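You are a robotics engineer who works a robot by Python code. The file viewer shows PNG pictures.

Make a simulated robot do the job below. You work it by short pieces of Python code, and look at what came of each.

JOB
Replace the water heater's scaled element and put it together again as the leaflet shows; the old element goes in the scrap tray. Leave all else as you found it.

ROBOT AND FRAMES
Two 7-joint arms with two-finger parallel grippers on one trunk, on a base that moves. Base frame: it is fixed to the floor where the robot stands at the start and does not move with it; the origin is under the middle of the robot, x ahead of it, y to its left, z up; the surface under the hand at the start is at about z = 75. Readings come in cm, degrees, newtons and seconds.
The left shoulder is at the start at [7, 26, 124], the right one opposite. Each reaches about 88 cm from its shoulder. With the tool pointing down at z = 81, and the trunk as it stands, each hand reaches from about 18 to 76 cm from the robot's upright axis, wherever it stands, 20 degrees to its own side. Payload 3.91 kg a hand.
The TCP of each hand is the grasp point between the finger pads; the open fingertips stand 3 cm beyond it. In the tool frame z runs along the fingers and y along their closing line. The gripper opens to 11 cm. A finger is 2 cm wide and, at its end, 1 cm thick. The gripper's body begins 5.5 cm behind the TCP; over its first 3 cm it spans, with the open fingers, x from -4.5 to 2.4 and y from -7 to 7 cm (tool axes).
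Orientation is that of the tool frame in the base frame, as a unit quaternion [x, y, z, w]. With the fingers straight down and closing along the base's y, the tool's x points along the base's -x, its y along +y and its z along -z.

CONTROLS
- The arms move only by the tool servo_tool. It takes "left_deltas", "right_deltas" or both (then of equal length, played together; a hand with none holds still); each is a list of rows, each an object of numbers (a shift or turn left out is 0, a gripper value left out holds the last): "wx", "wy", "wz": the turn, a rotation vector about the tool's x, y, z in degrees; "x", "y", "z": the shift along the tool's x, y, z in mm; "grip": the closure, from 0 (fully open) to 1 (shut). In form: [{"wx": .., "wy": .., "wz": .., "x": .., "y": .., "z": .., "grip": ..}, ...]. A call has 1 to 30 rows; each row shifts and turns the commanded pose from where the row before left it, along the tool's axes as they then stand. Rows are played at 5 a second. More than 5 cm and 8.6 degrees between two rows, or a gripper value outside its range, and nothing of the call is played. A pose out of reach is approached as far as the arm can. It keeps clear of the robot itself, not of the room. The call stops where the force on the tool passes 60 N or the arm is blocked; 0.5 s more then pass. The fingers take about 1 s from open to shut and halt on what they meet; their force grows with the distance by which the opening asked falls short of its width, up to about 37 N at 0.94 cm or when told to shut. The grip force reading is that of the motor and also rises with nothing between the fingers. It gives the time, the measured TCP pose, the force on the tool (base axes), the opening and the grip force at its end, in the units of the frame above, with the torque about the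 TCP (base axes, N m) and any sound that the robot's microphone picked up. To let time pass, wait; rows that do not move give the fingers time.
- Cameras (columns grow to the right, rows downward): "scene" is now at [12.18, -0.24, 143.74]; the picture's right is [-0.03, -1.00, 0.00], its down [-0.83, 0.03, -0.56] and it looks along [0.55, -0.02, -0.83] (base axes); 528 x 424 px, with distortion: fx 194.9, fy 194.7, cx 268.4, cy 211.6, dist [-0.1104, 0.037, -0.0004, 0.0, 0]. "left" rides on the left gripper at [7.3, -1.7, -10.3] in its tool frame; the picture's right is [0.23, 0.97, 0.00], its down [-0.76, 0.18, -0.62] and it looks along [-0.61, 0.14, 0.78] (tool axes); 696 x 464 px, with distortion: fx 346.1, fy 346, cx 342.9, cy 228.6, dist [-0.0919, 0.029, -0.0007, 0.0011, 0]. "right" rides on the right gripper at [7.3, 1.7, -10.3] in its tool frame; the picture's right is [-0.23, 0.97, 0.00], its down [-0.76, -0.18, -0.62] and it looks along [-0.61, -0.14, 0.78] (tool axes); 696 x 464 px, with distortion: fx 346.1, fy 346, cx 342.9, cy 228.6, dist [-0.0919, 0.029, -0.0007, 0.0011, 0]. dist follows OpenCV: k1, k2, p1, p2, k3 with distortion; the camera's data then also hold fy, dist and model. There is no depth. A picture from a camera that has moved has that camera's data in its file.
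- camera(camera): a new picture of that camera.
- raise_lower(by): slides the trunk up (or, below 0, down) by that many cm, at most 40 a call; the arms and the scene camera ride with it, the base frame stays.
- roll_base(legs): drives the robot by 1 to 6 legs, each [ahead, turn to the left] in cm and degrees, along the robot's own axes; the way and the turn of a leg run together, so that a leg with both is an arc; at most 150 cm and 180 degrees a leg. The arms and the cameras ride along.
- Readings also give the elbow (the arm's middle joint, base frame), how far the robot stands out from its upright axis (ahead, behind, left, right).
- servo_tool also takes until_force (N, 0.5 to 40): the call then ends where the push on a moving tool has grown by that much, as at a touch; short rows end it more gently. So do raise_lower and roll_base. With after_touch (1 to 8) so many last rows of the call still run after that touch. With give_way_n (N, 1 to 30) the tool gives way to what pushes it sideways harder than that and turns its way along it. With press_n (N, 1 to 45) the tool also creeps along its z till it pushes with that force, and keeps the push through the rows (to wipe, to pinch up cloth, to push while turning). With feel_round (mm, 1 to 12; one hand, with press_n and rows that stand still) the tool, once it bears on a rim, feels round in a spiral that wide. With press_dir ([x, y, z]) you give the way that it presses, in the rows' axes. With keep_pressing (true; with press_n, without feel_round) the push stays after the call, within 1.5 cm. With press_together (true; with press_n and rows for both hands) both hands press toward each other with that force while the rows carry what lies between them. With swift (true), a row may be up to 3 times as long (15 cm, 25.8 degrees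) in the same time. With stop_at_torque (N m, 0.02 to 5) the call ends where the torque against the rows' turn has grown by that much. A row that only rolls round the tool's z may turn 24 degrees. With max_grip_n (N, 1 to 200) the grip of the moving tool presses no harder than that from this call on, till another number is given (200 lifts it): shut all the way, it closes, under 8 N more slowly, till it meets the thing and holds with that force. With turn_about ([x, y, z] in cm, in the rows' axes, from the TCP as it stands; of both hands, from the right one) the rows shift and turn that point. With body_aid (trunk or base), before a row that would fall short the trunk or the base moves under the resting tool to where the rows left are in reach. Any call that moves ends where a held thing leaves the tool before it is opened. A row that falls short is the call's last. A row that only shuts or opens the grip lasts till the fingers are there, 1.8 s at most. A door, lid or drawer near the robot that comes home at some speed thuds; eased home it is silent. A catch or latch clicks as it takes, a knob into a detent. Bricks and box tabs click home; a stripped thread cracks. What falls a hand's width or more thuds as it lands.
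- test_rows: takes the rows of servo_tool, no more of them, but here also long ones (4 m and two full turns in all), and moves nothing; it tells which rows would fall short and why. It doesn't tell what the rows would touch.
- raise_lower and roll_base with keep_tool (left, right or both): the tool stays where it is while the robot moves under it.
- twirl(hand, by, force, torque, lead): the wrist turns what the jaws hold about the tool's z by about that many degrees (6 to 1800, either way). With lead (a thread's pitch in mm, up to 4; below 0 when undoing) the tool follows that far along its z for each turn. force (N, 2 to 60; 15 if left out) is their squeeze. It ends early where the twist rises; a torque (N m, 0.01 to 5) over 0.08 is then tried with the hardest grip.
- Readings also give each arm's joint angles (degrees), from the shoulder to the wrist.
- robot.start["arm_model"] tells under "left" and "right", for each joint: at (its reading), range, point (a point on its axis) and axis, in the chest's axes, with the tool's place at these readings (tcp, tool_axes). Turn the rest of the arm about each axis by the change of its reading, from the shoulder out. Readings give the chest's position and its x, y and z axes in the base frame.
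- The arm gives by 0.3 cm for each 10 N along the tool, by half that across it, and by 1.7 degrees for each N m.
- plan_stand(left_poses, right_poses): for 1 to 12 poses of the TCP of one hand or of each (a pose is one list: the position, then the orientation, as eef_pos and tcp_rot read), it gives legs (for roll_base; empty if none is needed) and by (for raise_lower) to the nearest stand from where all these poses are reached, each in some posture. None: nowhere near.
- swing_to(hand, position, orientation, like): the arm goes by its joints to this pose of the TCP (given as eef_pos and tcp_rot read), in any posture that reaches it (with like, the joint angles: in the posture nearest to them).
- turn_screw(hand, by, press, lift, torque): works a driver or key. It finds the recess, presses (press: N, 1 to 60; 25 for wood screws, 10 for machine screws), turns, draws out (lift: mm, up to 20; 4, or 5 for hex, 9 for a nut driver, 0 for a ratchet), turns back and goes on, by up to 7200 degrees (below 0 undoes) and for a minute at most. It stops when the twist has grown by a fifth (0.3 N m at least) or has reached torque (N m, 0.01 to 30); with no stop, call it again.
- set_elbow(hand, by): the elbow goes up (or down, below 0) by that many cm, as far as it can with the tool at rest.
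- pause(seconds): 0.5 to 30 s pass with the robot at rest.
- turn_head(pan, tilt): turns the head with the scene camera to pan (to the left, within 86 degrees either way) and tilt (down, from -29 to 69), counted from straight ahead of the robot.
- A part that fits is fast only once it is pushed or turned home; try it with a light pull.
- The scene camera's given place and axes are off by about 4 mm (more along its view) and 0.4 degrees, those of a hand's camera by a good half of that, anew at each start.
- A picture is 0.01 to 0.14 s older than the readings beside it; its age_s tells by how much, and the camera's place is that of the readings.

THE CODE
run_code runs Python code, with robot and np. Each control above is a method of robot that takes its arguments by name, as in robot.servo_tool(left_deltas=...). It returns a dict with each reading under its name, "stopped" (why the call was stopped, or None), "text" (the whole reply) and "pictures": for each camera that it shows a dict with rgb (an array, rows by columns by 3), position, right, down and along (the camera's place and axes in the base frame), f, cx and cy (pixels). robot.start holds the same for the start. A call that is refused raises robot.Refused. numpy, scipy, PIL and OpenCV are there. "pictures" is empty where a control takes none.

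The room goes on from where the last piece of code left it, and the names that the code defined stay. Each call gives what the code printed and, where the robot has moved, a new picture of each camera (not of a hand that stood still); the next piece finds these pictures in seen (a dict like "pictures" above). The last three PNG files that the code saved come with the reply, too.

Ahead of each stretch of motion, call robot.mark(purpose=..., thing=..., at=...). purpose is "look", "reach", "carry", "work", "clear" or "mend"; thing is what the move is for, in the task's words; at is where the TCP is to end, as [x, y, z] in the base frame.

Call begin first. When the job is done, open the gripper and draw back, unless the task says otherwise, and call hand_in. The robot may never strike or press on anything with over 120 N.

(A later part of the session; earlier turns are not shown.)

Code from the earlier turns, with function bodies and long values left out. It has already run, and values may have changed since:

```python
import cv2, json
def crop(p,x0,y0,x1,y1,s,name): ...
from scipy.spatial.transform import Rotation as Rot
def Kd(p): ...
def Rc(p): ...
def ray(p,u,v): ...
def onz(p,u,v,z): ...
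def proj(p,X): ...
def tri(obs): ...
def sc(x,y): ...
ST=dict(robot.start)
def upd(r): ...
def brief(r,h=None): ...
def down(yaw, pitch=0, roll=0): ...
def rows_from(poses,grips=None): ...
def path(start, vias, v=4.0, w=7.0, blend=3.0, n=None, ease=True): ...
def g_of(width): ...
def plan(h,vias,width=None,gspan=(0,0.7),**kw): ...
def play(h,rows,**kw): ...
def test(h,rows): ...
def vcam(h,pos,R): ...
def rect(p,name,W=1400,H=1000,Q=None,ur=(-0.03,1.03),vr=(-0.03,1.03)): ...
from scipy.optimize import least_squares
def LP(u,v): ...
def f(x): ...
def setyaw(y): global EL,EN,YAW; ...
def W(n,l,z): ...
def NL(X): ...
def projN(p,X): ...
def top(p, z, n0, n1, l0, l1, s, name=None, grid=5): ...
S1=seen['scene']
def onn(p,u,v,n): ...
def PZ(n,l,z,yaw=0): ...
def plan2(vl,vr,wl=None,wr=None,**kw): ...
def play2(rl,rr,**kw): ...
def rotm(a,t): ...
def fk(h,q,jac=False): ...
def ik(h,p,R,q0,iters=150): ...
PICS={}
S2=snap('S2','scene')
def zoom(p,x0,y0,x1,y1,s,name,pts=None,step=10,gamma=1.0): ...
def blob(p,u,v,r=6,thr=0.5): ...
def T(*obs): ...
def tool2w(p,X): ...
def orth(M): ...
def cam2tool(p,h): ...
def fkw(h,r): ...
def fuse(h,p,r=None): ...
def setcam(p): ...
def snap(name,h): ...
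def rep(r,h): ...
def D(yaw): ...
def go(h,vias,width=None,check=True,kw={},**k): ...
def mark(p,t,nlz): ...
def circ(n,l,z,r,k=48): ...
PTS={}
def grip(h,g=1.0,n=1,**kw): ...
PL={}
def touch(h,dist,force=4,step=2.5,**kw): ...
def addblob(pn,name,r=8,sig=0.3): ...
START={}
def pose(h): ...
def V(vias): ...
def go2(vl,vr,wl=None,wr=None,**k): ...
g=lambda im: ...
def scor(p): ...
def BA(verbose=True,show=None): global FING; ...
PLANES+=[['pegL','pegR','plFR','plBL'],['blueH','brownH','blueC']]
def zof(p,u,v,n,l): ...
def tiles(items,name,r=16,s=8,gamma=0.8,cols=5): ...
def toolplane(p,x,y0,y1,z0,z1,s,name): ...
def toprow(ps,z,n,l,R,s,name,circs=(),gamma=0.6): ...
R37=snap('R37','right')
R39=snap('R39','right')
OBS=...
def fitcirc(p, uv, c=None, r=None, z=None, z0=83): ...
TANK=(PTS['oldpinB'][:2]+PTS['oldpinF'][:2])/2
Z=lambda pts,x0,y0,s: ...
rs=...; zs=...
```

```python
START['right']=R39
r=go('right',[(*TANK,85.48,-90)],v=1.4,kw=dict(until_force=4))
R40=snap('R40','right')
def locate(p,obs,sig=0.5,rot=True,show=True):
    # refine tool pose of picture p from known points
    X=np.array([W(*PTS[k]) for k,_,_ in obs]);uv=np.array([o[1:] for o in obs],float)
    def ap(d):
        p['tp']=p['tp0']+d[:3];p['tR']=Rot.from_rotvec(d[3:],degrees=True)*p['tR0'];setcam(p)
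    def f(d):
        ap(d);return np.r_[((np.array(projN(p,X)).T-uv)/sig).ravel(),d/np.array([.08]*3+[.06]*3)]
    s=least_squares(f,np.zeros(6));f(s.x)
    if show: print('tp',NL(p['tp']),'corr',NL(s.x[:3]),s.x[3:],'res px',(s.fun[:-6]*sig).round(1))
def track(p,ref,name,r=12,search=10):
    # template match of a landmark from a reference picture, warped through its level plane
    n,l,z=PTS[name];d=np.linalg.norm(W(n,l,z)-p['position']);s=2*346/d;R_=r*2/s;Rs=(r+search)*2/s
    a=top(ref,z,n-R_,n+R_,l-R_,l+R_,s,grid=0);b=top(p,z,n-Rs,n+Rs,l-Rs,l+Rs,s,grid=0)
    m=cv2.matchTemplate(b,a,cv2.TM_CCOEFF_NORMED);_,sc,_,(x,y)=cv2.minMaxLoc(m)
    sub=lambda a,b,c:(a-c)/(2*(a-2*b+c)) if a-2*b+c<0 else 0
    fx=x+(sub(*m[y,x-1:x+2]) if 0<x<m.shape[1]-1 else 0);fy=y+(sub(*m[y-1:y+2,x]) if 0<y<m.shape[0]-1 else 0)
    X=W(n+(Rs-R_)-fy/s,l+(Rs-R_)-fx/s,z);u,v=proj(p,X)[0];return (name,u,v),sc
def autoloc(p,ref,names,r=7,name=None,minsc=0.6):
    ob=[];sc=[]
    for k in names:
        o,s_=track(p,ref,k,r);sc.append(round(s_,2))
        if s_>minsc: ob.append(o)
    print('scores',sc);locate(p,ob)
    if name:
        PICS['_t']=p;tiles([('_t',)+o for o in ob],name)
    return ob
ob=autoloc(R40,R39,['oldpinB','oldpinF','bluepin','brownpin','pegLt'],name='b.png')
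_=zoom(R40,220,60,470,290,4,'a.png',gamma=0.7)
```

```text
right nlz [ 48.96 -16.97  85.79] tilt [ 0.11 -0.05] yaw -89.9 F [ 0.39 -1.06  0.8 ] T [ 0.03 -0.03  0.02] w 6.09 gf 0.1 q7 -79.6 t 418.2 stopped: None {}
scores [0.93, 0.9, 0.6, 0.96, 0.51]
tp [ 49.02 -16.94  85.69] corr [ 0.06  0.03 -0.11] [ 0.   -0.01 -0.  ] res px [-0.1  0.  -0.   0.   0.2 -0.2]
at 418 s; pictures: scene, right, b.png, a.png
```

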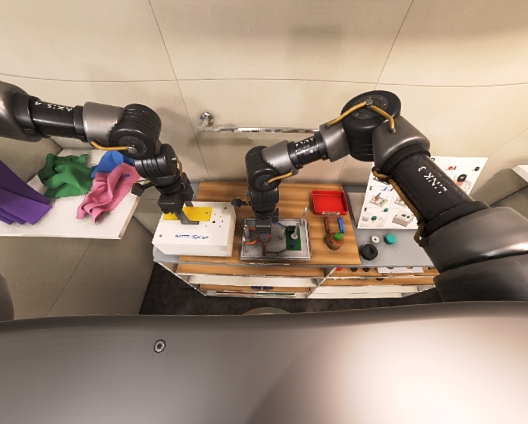

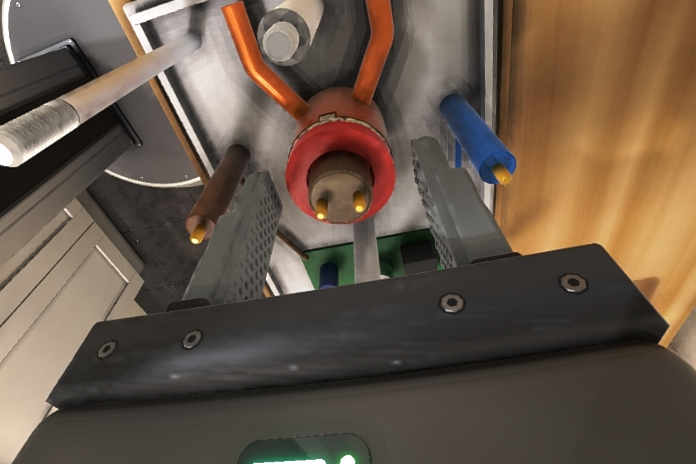

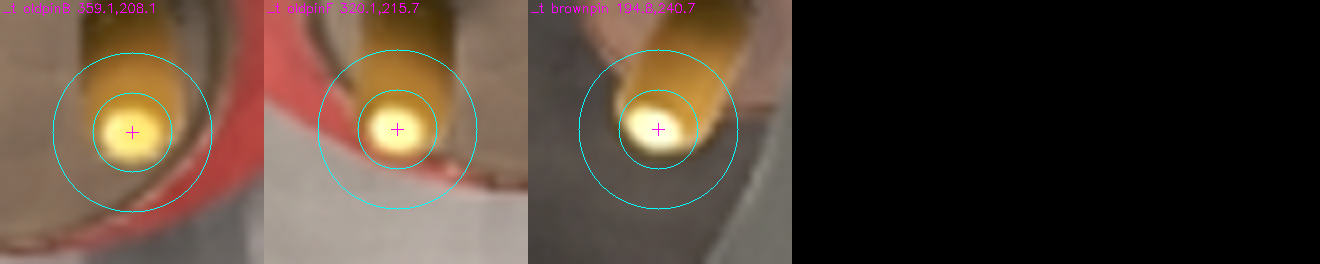

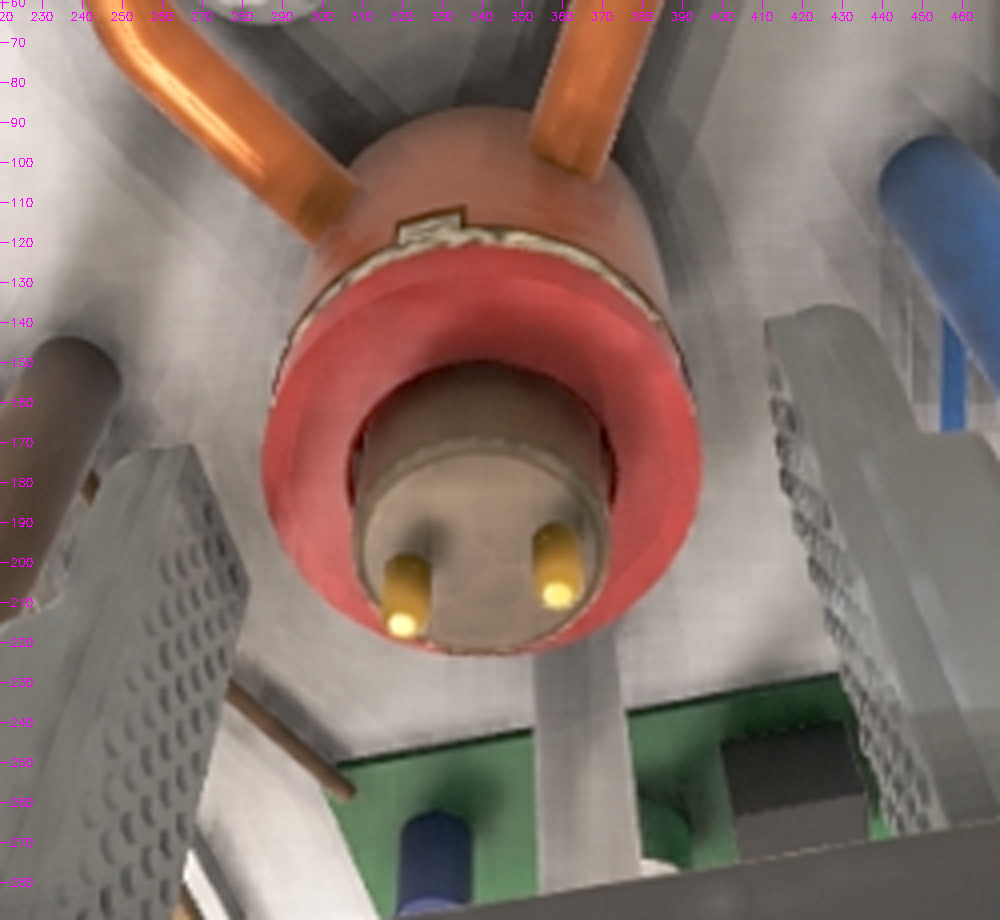

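```python
r=play('right',[{'z':1.2,'grip':g_of(5.7)},{'z':1.0,'grip':g_of(5.3)},{'grip':1.0},{},{}],max_grip_n=15);rep(r,'right')
R41=snap('R41','right');ob=autoloc(R41,R40,['oldpinB','oldpinF','bluepin'])
_=zoom(R41,220,60,470,290,4,'a.png',gamma=0.7)
if 4.3<r['right_gripper_width']<4.9:
    mark('carry','red seal',(62,-25,80.3))
    r=play('right',[{'z':-3},{'z':-5},{'z':-7},{'z':-8},{'z':-8},{'z':-9}],until_force=8);rep(r,'right')
    R42=snap('R42','right');_=zoom(R42,220,40,470,270,4,'b.png',gamma=0.7)
```

```text
right nlz [ 49.07 -17.    85.58] tilt [-0.17 -0.08] yaw -89.8 F [-3.13 -0.11  1.  ] T [-0.01  0.05  0.01] w 4.6 gf 12.9 q7 -80.2 t 420.0 stopped: None {'left_mean force': [-0.15, 0.13, -0.75], 'right_mean force': [-2.39, -1.58, 0.7]}
scores [0.97, 0.93, 0.94]
tp [ 49.05 -16.92  85.59] corr [-0.01  0.08  0.01] [ 0. -0. -0.] res px [-0.3  0.   0.1 -0.2  0.2  0.1]
right nlz [ 49.24 -16.92  89.34] tilt [-0.04 -0.12] yaw -89.9 F [-0.44 -0.24  0.5 ] T [ 0.    0.01 -0.02] w 4.6 gf 13.2 q7 -78.0 t 422.0 stopped: None {}
at 422 s; pictures: scene, right, a.png, b.png
```

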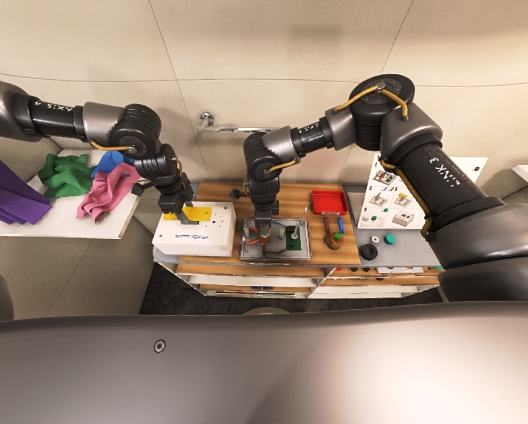

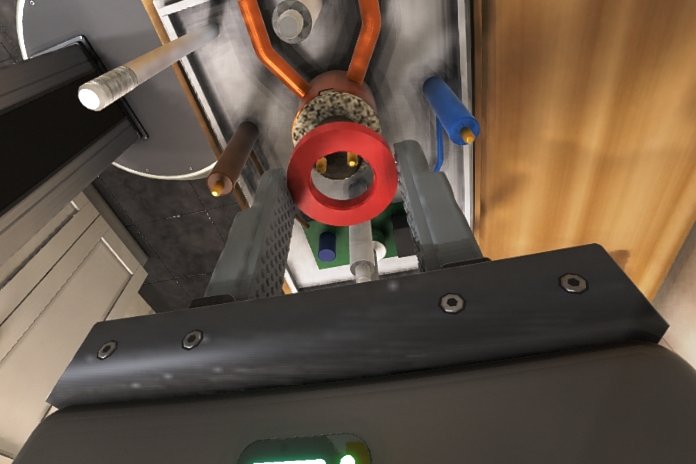

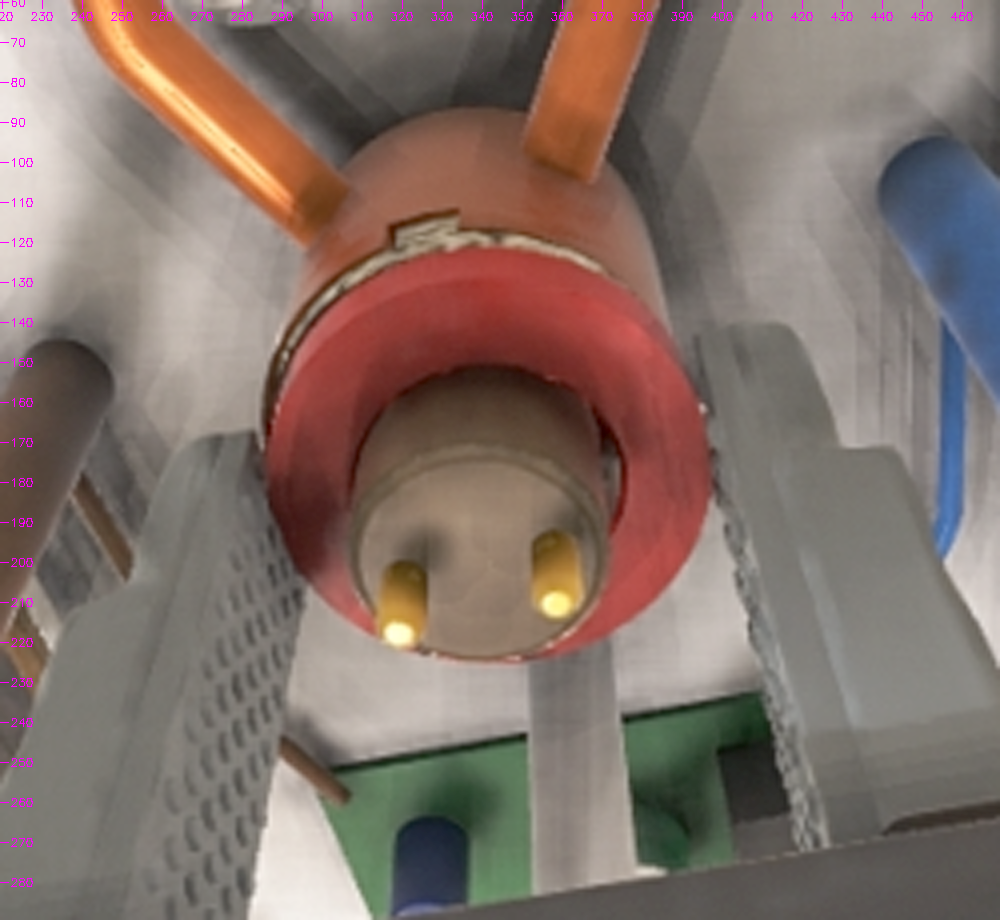

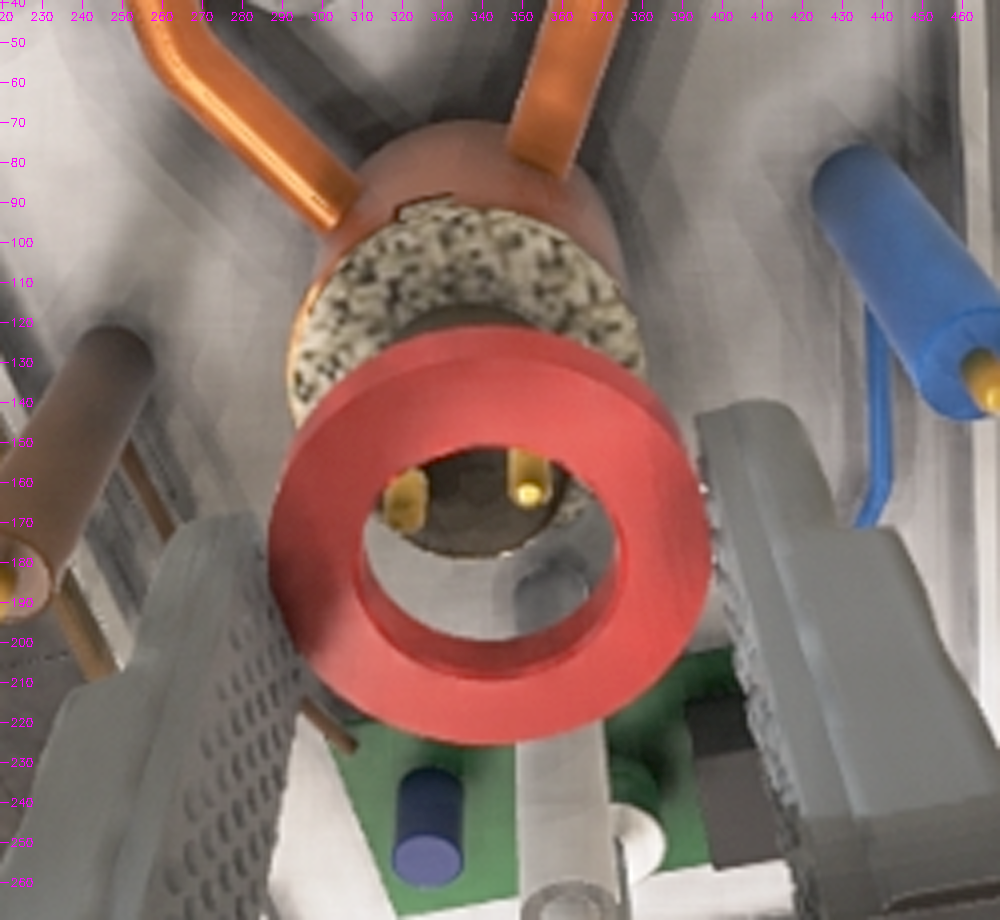

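```python
r=go('right',[(49.2,-17,91.8,-90),(59,-21.5,91.5,-90),(62.7,-22,86,-90),(62.7,-22,81.5,-90)],v=3.0,blend=1.6)
r=touch('right',2.0,force=3,step=2.0)
R43=snap('R43','right');PL['seal']=NL(R43['tp']);_=zoom(R43,220,40,470,270,4,'a.png',gamma=0.7)
```

```text
right nlz [ 62.73 -22.26  81.41] tilt [-0.04 -0.13] yaw -89.8 F [-0.83 -0.61 -0.6 ] T [0.01 0.02 0.01] w 4.6 gf 12.6 q7 -107.5 t 424.6 stopped: None {}
right nlz [ 62.51 -22.02  80.11] tilt [ 0.01 -0.12] yaw -89.8 F [-0.05  0.13 -0.1 ] T [ 0.01 -0.07  0.  ] w 4.6 gf 13.2 q7 -107.9 t 426.9 stopped: stopped in row 9 (right hand): the force on the tool changed by as much as was asked; the commanded pose now lies on the row's line, as far along as the tool got {'stopped in row 9 (right hand)': "the force on the tool changed by as much as was asked; the commanded pose now lies on the row's line, as far along as the tool got"}
at 427 s; pictures: scene, right, a.png
```

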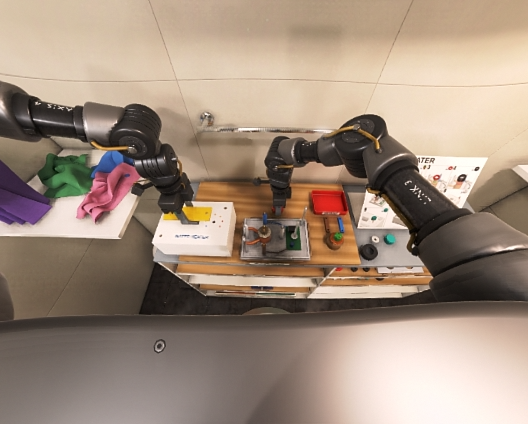

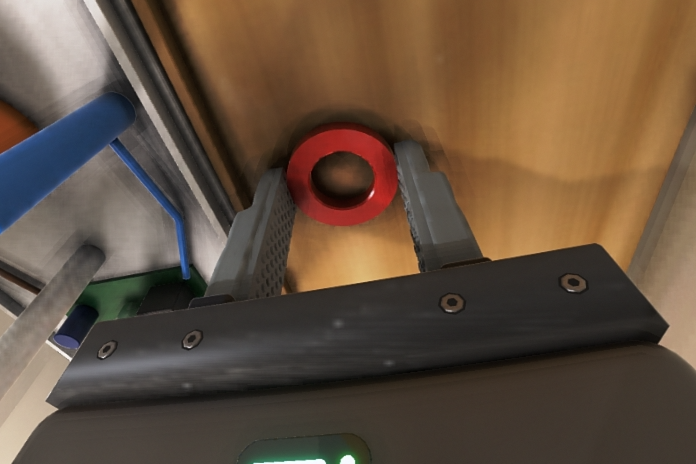

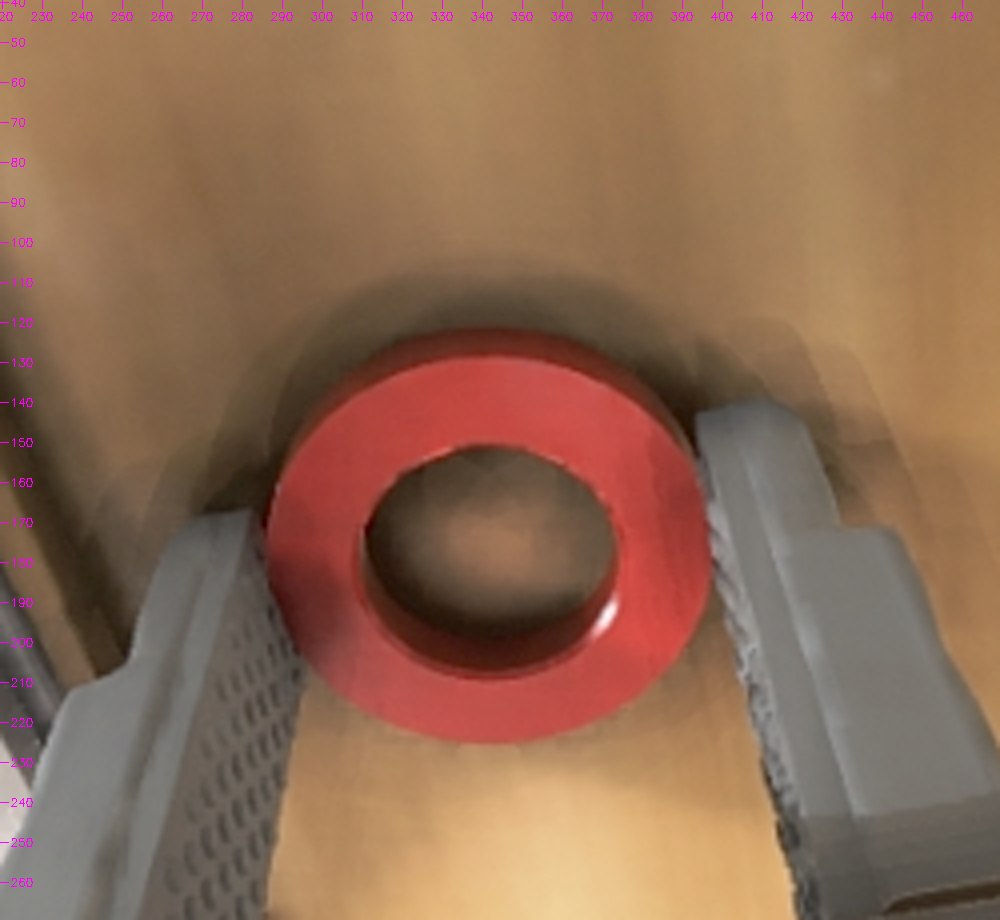

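```python
mark('clear','red seal',(62.5,-22,88))
r=play('right',[{'grip':g_of(5.8)}]);R44=snap('R44','right')
mark('reach','old element',(*TANK,85.8))
r=go('right',[(62.6,-22.05,86,-90),(59,-21.5,91.8,-90),(*TANK,91.8,-90),(*TANK,89.3,-90)],width=4.0,gspan=(0.4,0.9),v=3.0,blend=1.5)
R45=snap('R45','right');ob=autoloc(R45,R39,['oldpinB','oldpinF','bluepin','brownpin','cap','pegLt'])
_=zoom(R45,270,70,420,220,7,'a.png',gamma=0.7)
START['right']=R45
r=go('right',[(*TANK,85.7,-90)],v=1.5,kw=dict(until_force=4))
R46=snap('R46','right');ob=autoloc(R46,R40,['oldpinB','oldpinF','bluepin'])
_=zoom(R46,250,80,440,250,6,'b.png',gamma=0.7)
```

```text
right nlz [ 48.95 -16.81  89.2 ] tilt [-0.26  0.13] yaw -90.3 F [-0.14  0.17  0.  ] T [-0.02  0.01 -0.01] w 4.01 gf 0.1 q7 -78.0 t 430.2 stopped: None {}
scores [0.96, 0.86, 0.94, 0.97, 0.96, 0.55]
tp [ 48.97 -16.8   89.17] corr [ 0.03  0.01 -0.03] [ 0.01 -0.02  0.01] res px [-0.5  0.3 -0.4  0.2  0.3 -0.2  0.4 -0.3  0.4 -0.1]
right nlz [ 48.73 -17.16  85.94] tilt [0.14 0.1 ] yaw -89.9 F [-0.03 -0.31 -0.2 ] T [-0.02  0.03 -0.04] w 4.01 gf 0.1 q7 -79.8 t 432.1 stopped: None {}
scores [0.96, 0.94, 0.92]
tp [ 48.74 -17.04  85.91] corr [ 0.    0.11 -0.04] [-0.    0.    0.01] res px [-0.3  0.1  0.2 -0.   0.1 -0.3]
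at 432 s; pictures: scene, right, a.png, b.png
```

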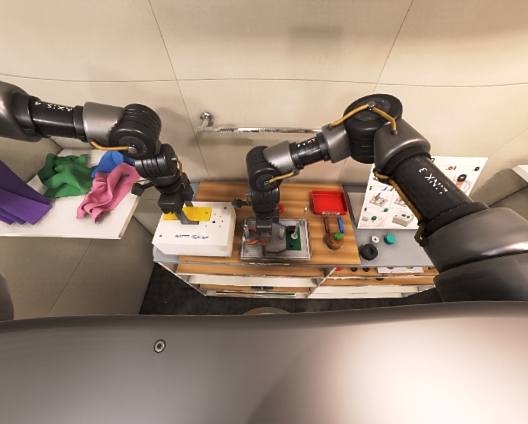

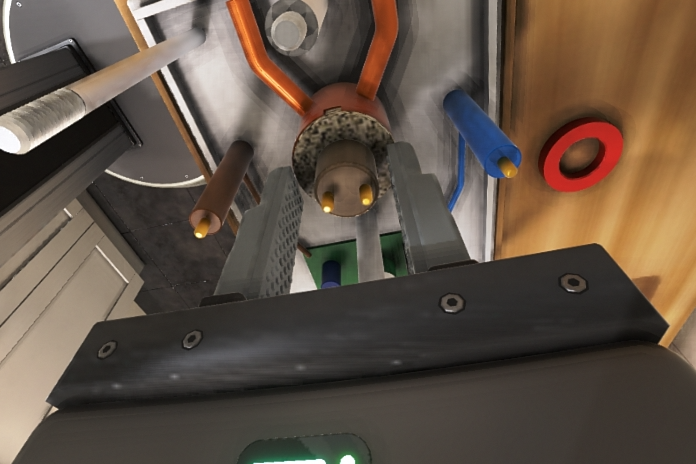

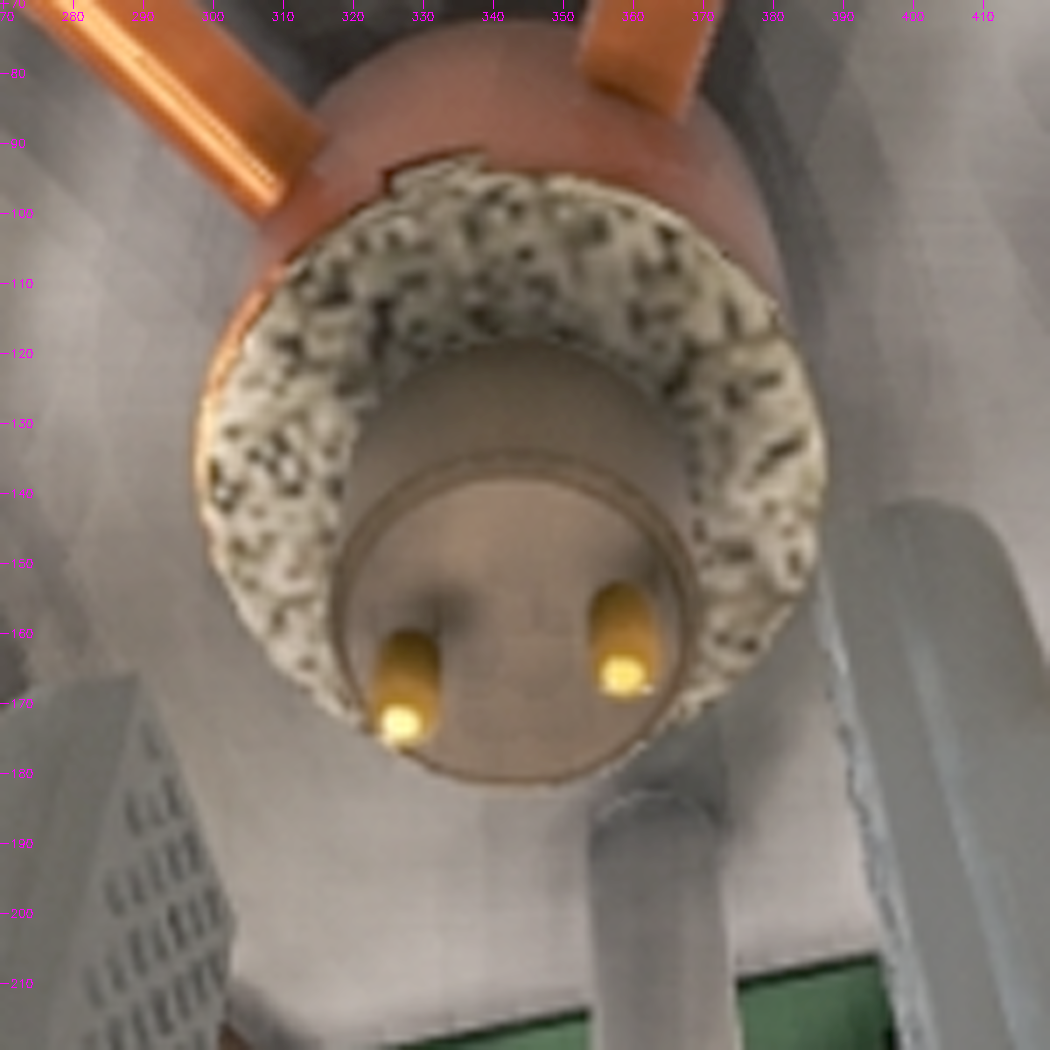

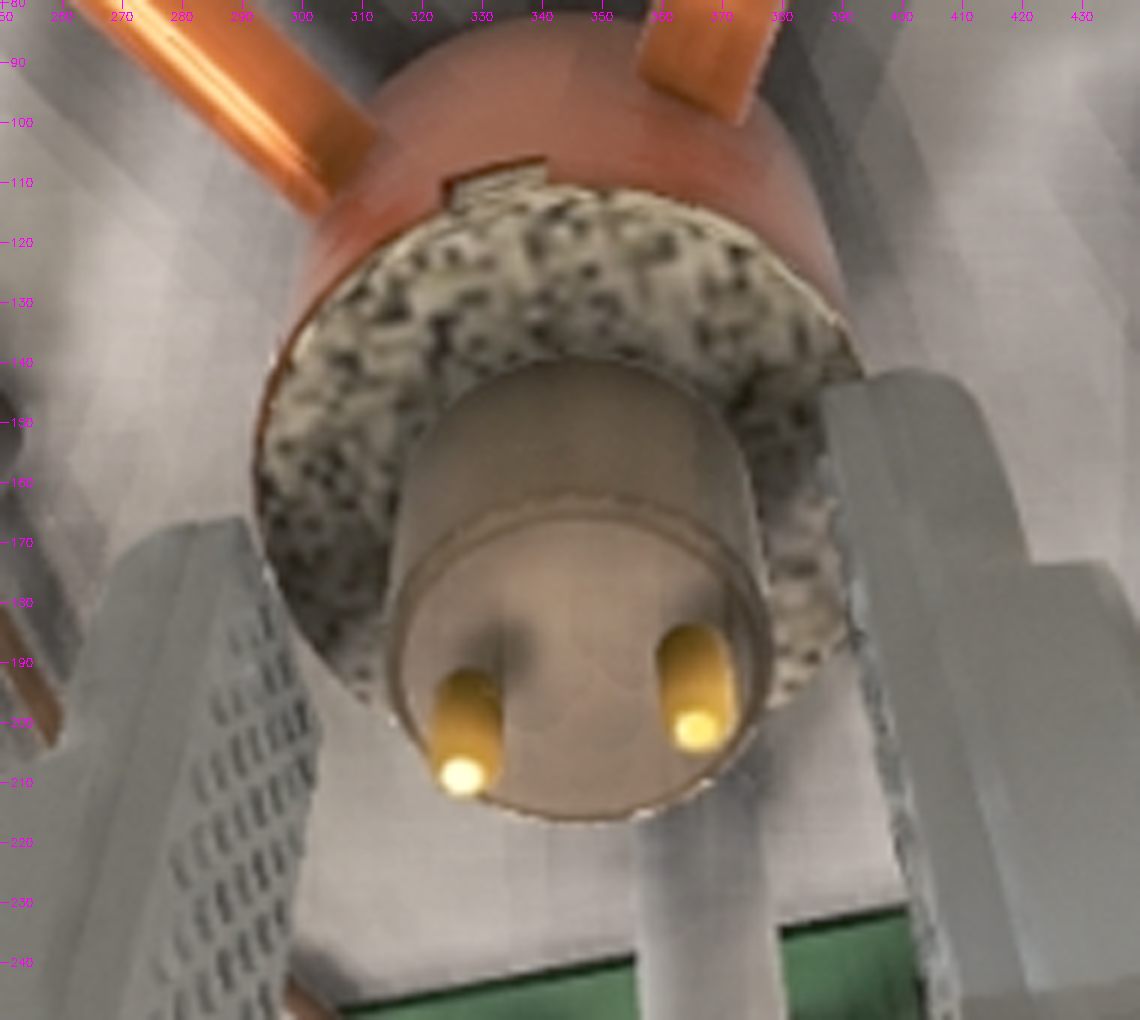

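```python
def row(h,dn=0,dl=0,dz=0,dyaw=0,**k):
    R=Rot.from_quat(ST[h+'_tcp_rot']);d=R.inv().apply(W(dn,dl,dz))*10
    return dict(x=float(d[0]),y=float(d[1]),z=float(d[2]),wz=float(-dyaw),**k)
r=play('right',[row('right',0.12,0,-0.1,grip=g_of(3.4)),{'grip':1.0},{},{}],max_grip_n=25);rep(r,'right')
R47=snap('R47','right');ob=autoloc(R47,R46,['oldpinB','oldpinF','bluepin','brownpin'])
mark('carry','old element',(64.5,-43,85))
r=play('right',[{'z':-2},{'z':-3},{'z':-5},{'z':-7},{'z':-8},{'z':-8},{'z':-9},{'z':-9},{'z':-9}],until_force=20);rep(r,'right')
R48=snap('R48','right');_=zoom(R48,230,30,450,250,5,'a.png',gamma=0.7)
S7=snap('S7','scene');_=zoom(S7,235,190,315,265,12,'b.png',step=5)
```

```text
right nlz [ 48.94 -17.12  85.61] tilt [ 0.14 -0.26] yaw -89.9 F [-1.16 -1.34 -0.3 ] T [0.01 0.02 0.  ] w 2.49 gf 21.9 q7 -80.4 t 433.8 stopped: None {'left_mean force': [-0.04, -0.16, -0.48], 'right_mean force': [-0.59, -0.94, 0.42]}
scores [0.89, 0.54, 0.94, 0.98]
tp [ 48.94 -17.07  85.68] corr [0.   0.05 0.07] [-0.01  0.02  0.02] res px [ 0.2 -0.2 -0.  -0.2 -0.2  0.5]
right nlz [ 48.98 -17.18  91.78] tilt [ 0.08 -0.18] yaw -89.9 F [ 0.39  0.37 -0.9 ] T [-0.01  0.05 -0.01] w 2.49 gf 21.4 q7 -76.6 t 436.9 stopped: None {}
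at 437 s; pictures: scene, right, a.png, b.png
```

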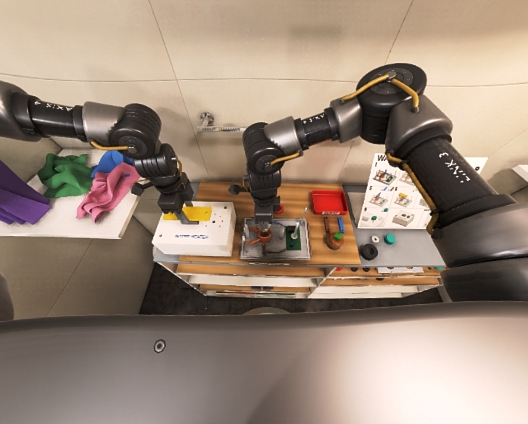

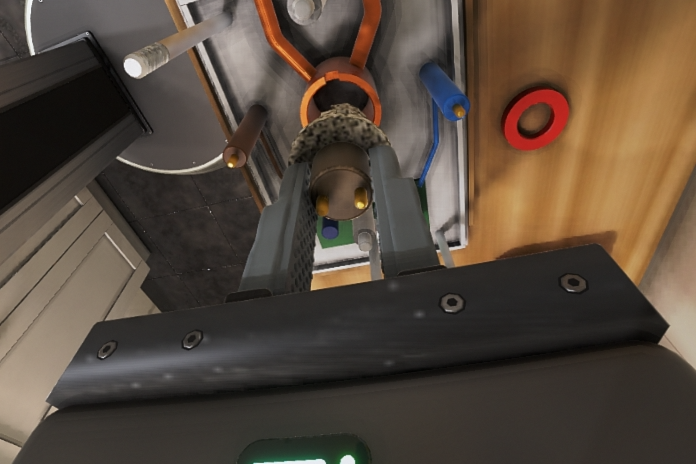

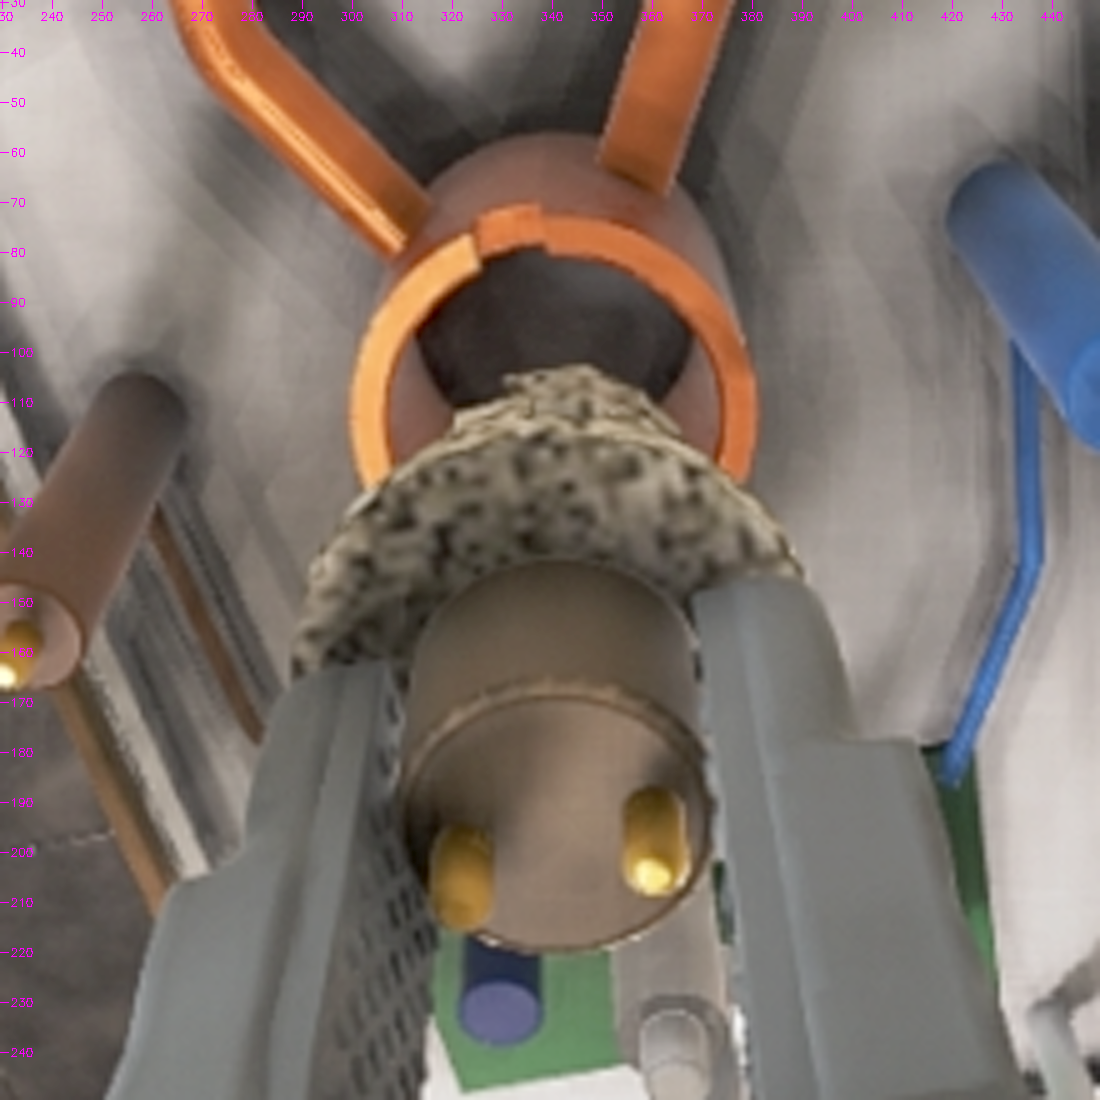

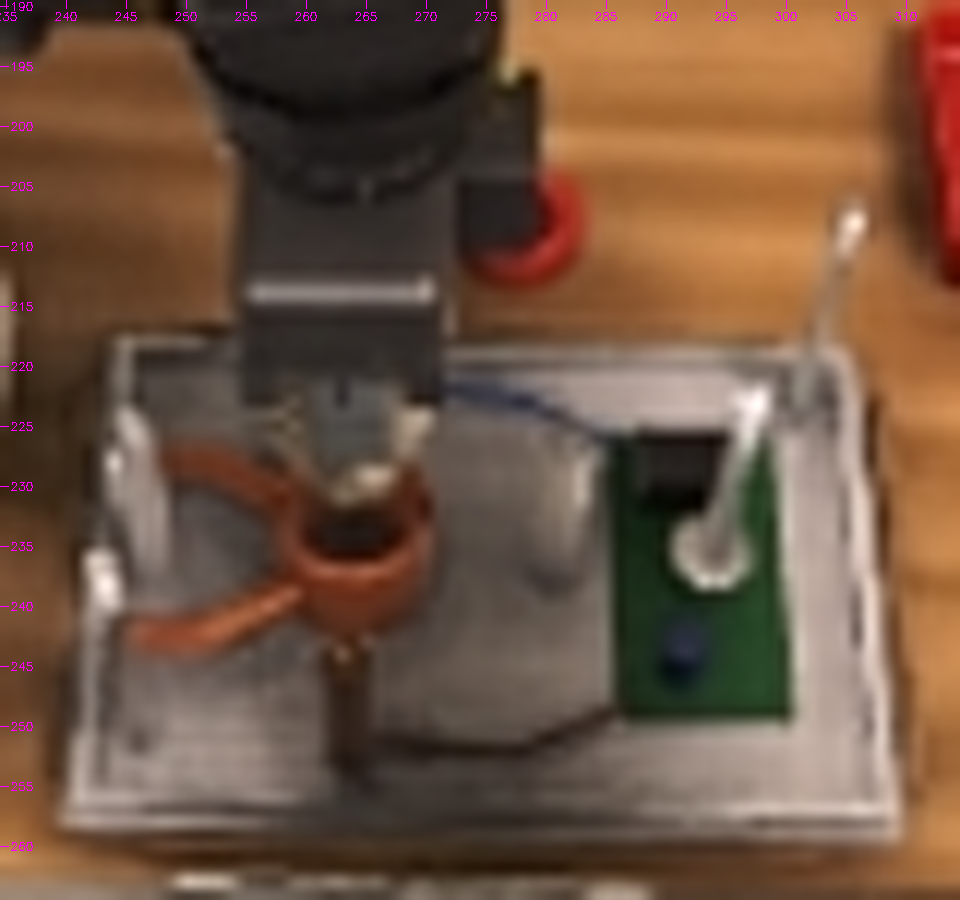

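```python
r=go('right',[(49.2,-17.3,98.3,-90),(52,-38,98.3,-90),(63.5,-43,90,-90),(64.5,-43.2,86,-90)],v=3.6,blend=1.8)
R49=snap('R49','right')
r=touch('right',3.2,force=3,step=3.0)
R50=snap('R50','right')
```

```text
right nlz [ 64.52 -43.19  85.94] tilt [ 0.09 -0.21] yaw -89.9 F [ 1.31 -0.27 -0.9 ] T [-0.    0.04 -0.03] w 2.49 gf 21.5 q7 -122.3 t 440.8 stopped: None {}
right nlz [ 64.45 -43.08  84.79] tilt [ 0.08 -0.23] yaw -90.0 F [0.56 0.51 0.1 ] T [ 0.   -0.01  0.03] w 2.49 gf 21.9 q7 -122.8 t 442.4 stopped: stopped in row 6 (right hand): the force on the tool changed by as much as was asked; the commanded pose now lies on the row's line, as far along as the tool got {'stopped in row 6 (right hand)': "the force on the tool changed by as much as was asked; the commanded pose now lies on the row's line, as far along as the tool got"}
at 442 s; pictures: scene, right
```

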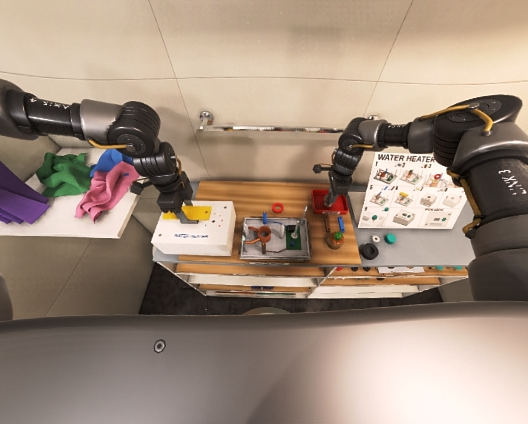

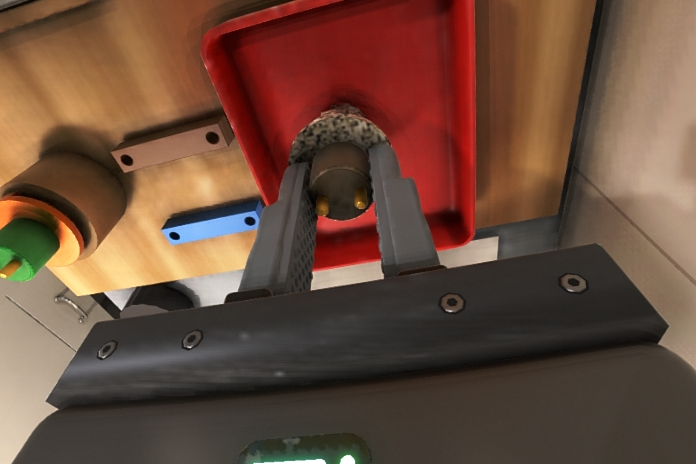

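```python
mark('clear','old element',(64.4,-43.1,89))
r=play('right',[{'grip':g_of(3.2)},{'grip':g_of(4.0)}]);R51=snap('R51','right')
NEW=np.array([47.34,-42.96])
mark('reach','new element',(*NEW,84.9))
r=go('right',[(64.3,-43.1,90.3,-90),(*NEW,91,-90),(*NEW,88.5,-90)],v=2.8,blend=1.3)
R52=snap('R52','right');_=zoom(R52,270,60,420,220,7,'a.png',gamma=0.7)
S8=snap('S8','scene');_=zoom(S8,300,180,400,265,10,'b.png',step=5)
```

```text
right nlz [ 47.49 -42.91  88.69] tilt [0.1  0.06] yaw -89.9 F [0.25 0.55 0.8 ] T [0.04 0.01 0.  ] w 3.99 gf 0.0 q7 -95.1 t 446.0 stopped: None {}
at 446 s; pictures: scene, right, a.png, b.png
```

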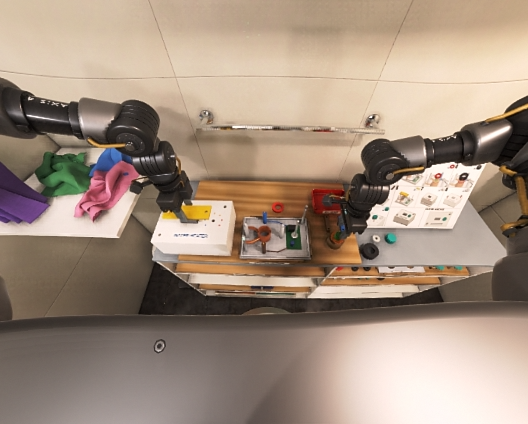

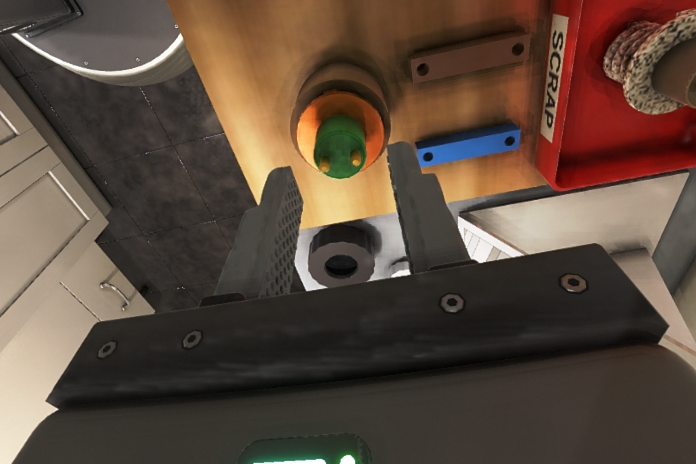

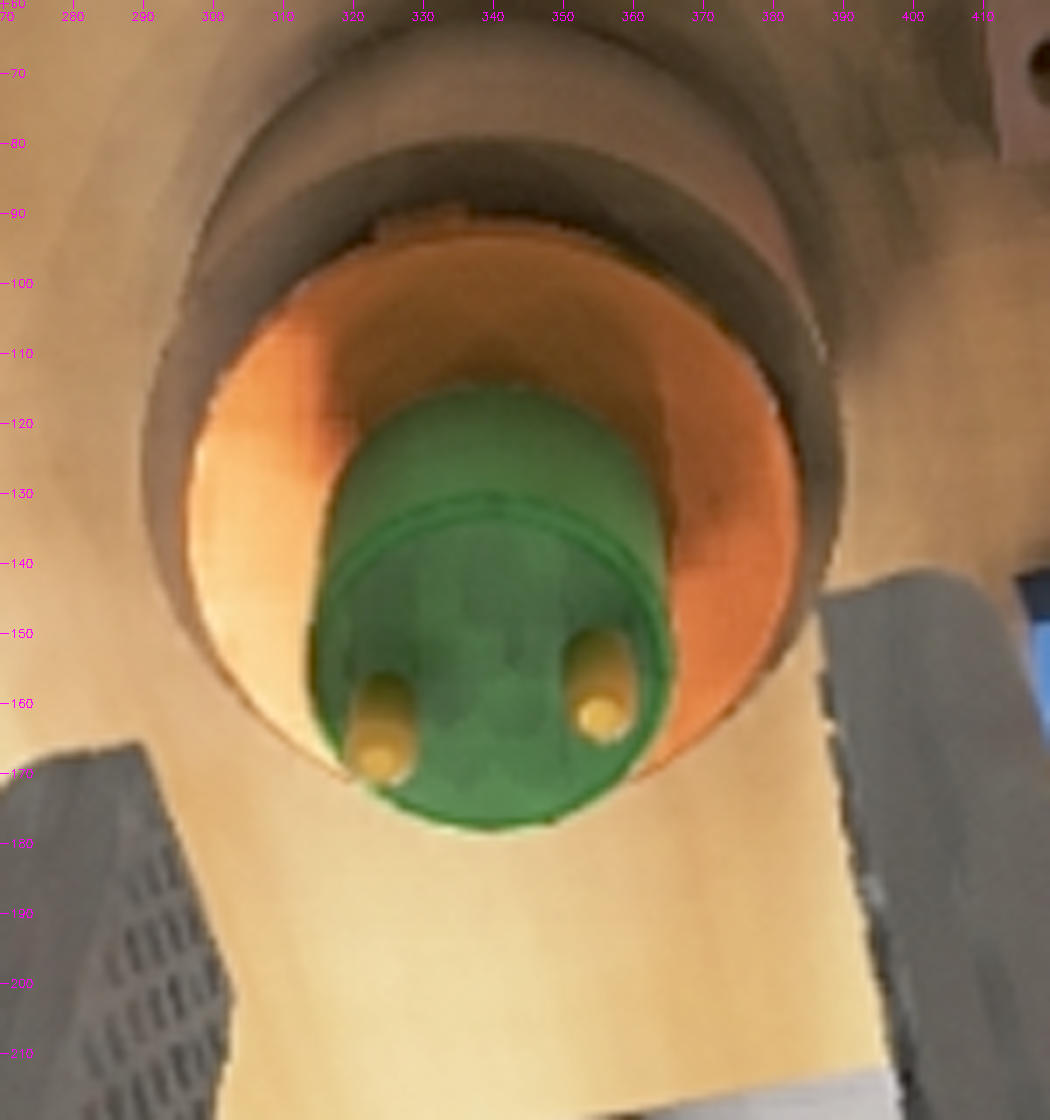

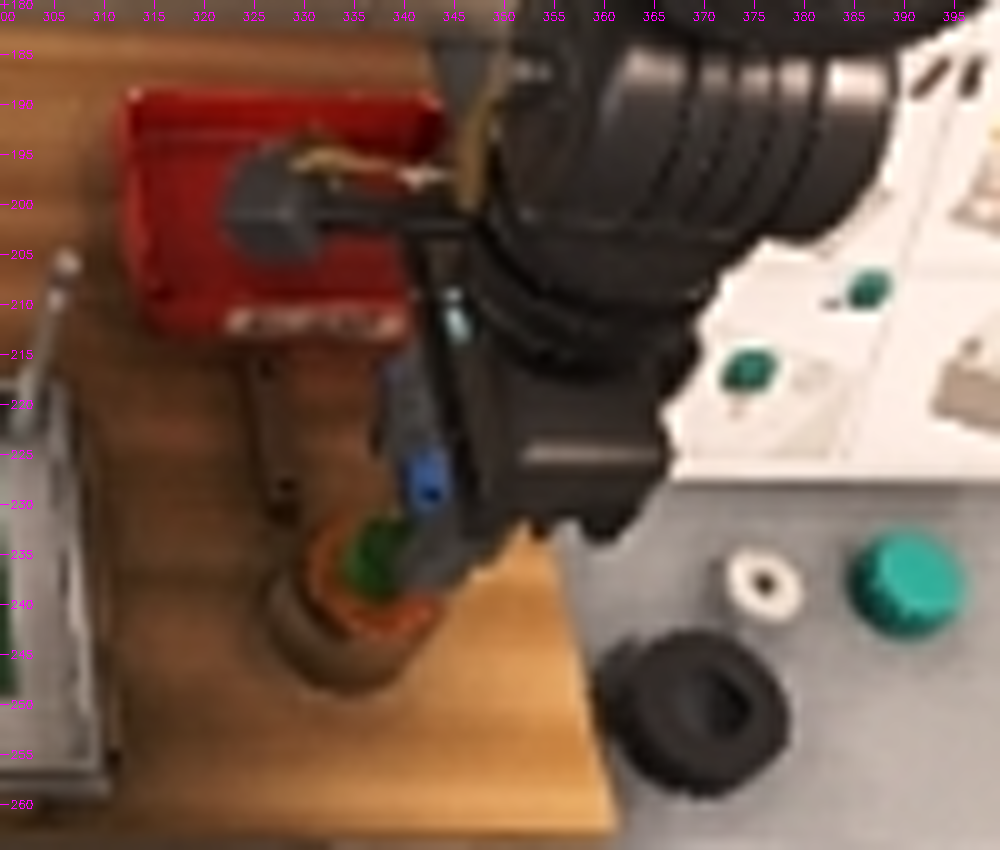

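```python
OBS+=[('R52','newF',323.8,168.5,0.4),('R52','newB',355,161.8,0.4),('R13','newF',108.8,165.3,0.5),('R13','newB',131,181,0.5),('R0','newF',388.7,78.3,0.5),('R0','newB',398,92.3,0.5),('R17','newF',371.3,140.5,0.6),('R17','newB',352.3,143.8,0.6)]
print('R13',[addblob('R13','dot%d'%i,9).tolist() for i in (0,1,2,3,4)])
PLANES.append(['newF','newB'])
BA(False,show=['newF','newB','R52'])
NEW=(PTS['newF'][:2]+PTS['newB'][:2])/2;d=PTS['newB']-PTS['newF'];print(NEW,'pin line yaw',np.degrees(np.arctan2(d[1],d[0])))
zg=PTS['newF'][2]+0.2
START['right']=R52
r=go('right',[(*NEW,zg,-90)],v=1.5,kw=dict(until_force=4))
R53=snap('R53','right');ob=autoloc(R53,R52,['newF','newB'])
_=zoom(R53,250,80,440,250,6,'a.png',gamma=0.7)
```

```text
R13 [[0.9, 0.0], [1.1, 0.2], [0.7, -0.1], [0.7, -0.1], [0.6, -0.2]]
rms 0.44 outliers [(('R0', 'studR'), np.float64(2.6))]
newF [ 46.58 -43.    84.6 ] sdz 0.10
newB [ 48.08 -43.01  84.59] sdz 0.10
R52 tp [ 47.48 -42.9   88.69] corr [-0.01  0.01 -0.  ]
[ 47.33 -43.  ] pin line yaw -0.26294366953131104
right nlz [ 47.32 -43.15  84.59] tilt [-0.05  0.07] yaw -90.4 F [-0.41  0.08 -0.1 ] T [0.03 0.01 0.02] w 3.99 gf 0.1 q7 -98.2 t 448.0 stopped: None {}
scores [0.75, 0.9]
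tp [ 47.32 -43.12  84.64] corr [0.   0.03 0.06] [-0.  0.  0.] res px [-0.7  0.6  0.7 -0.6]
at 448 s; pictures: scene, right, a.png
```

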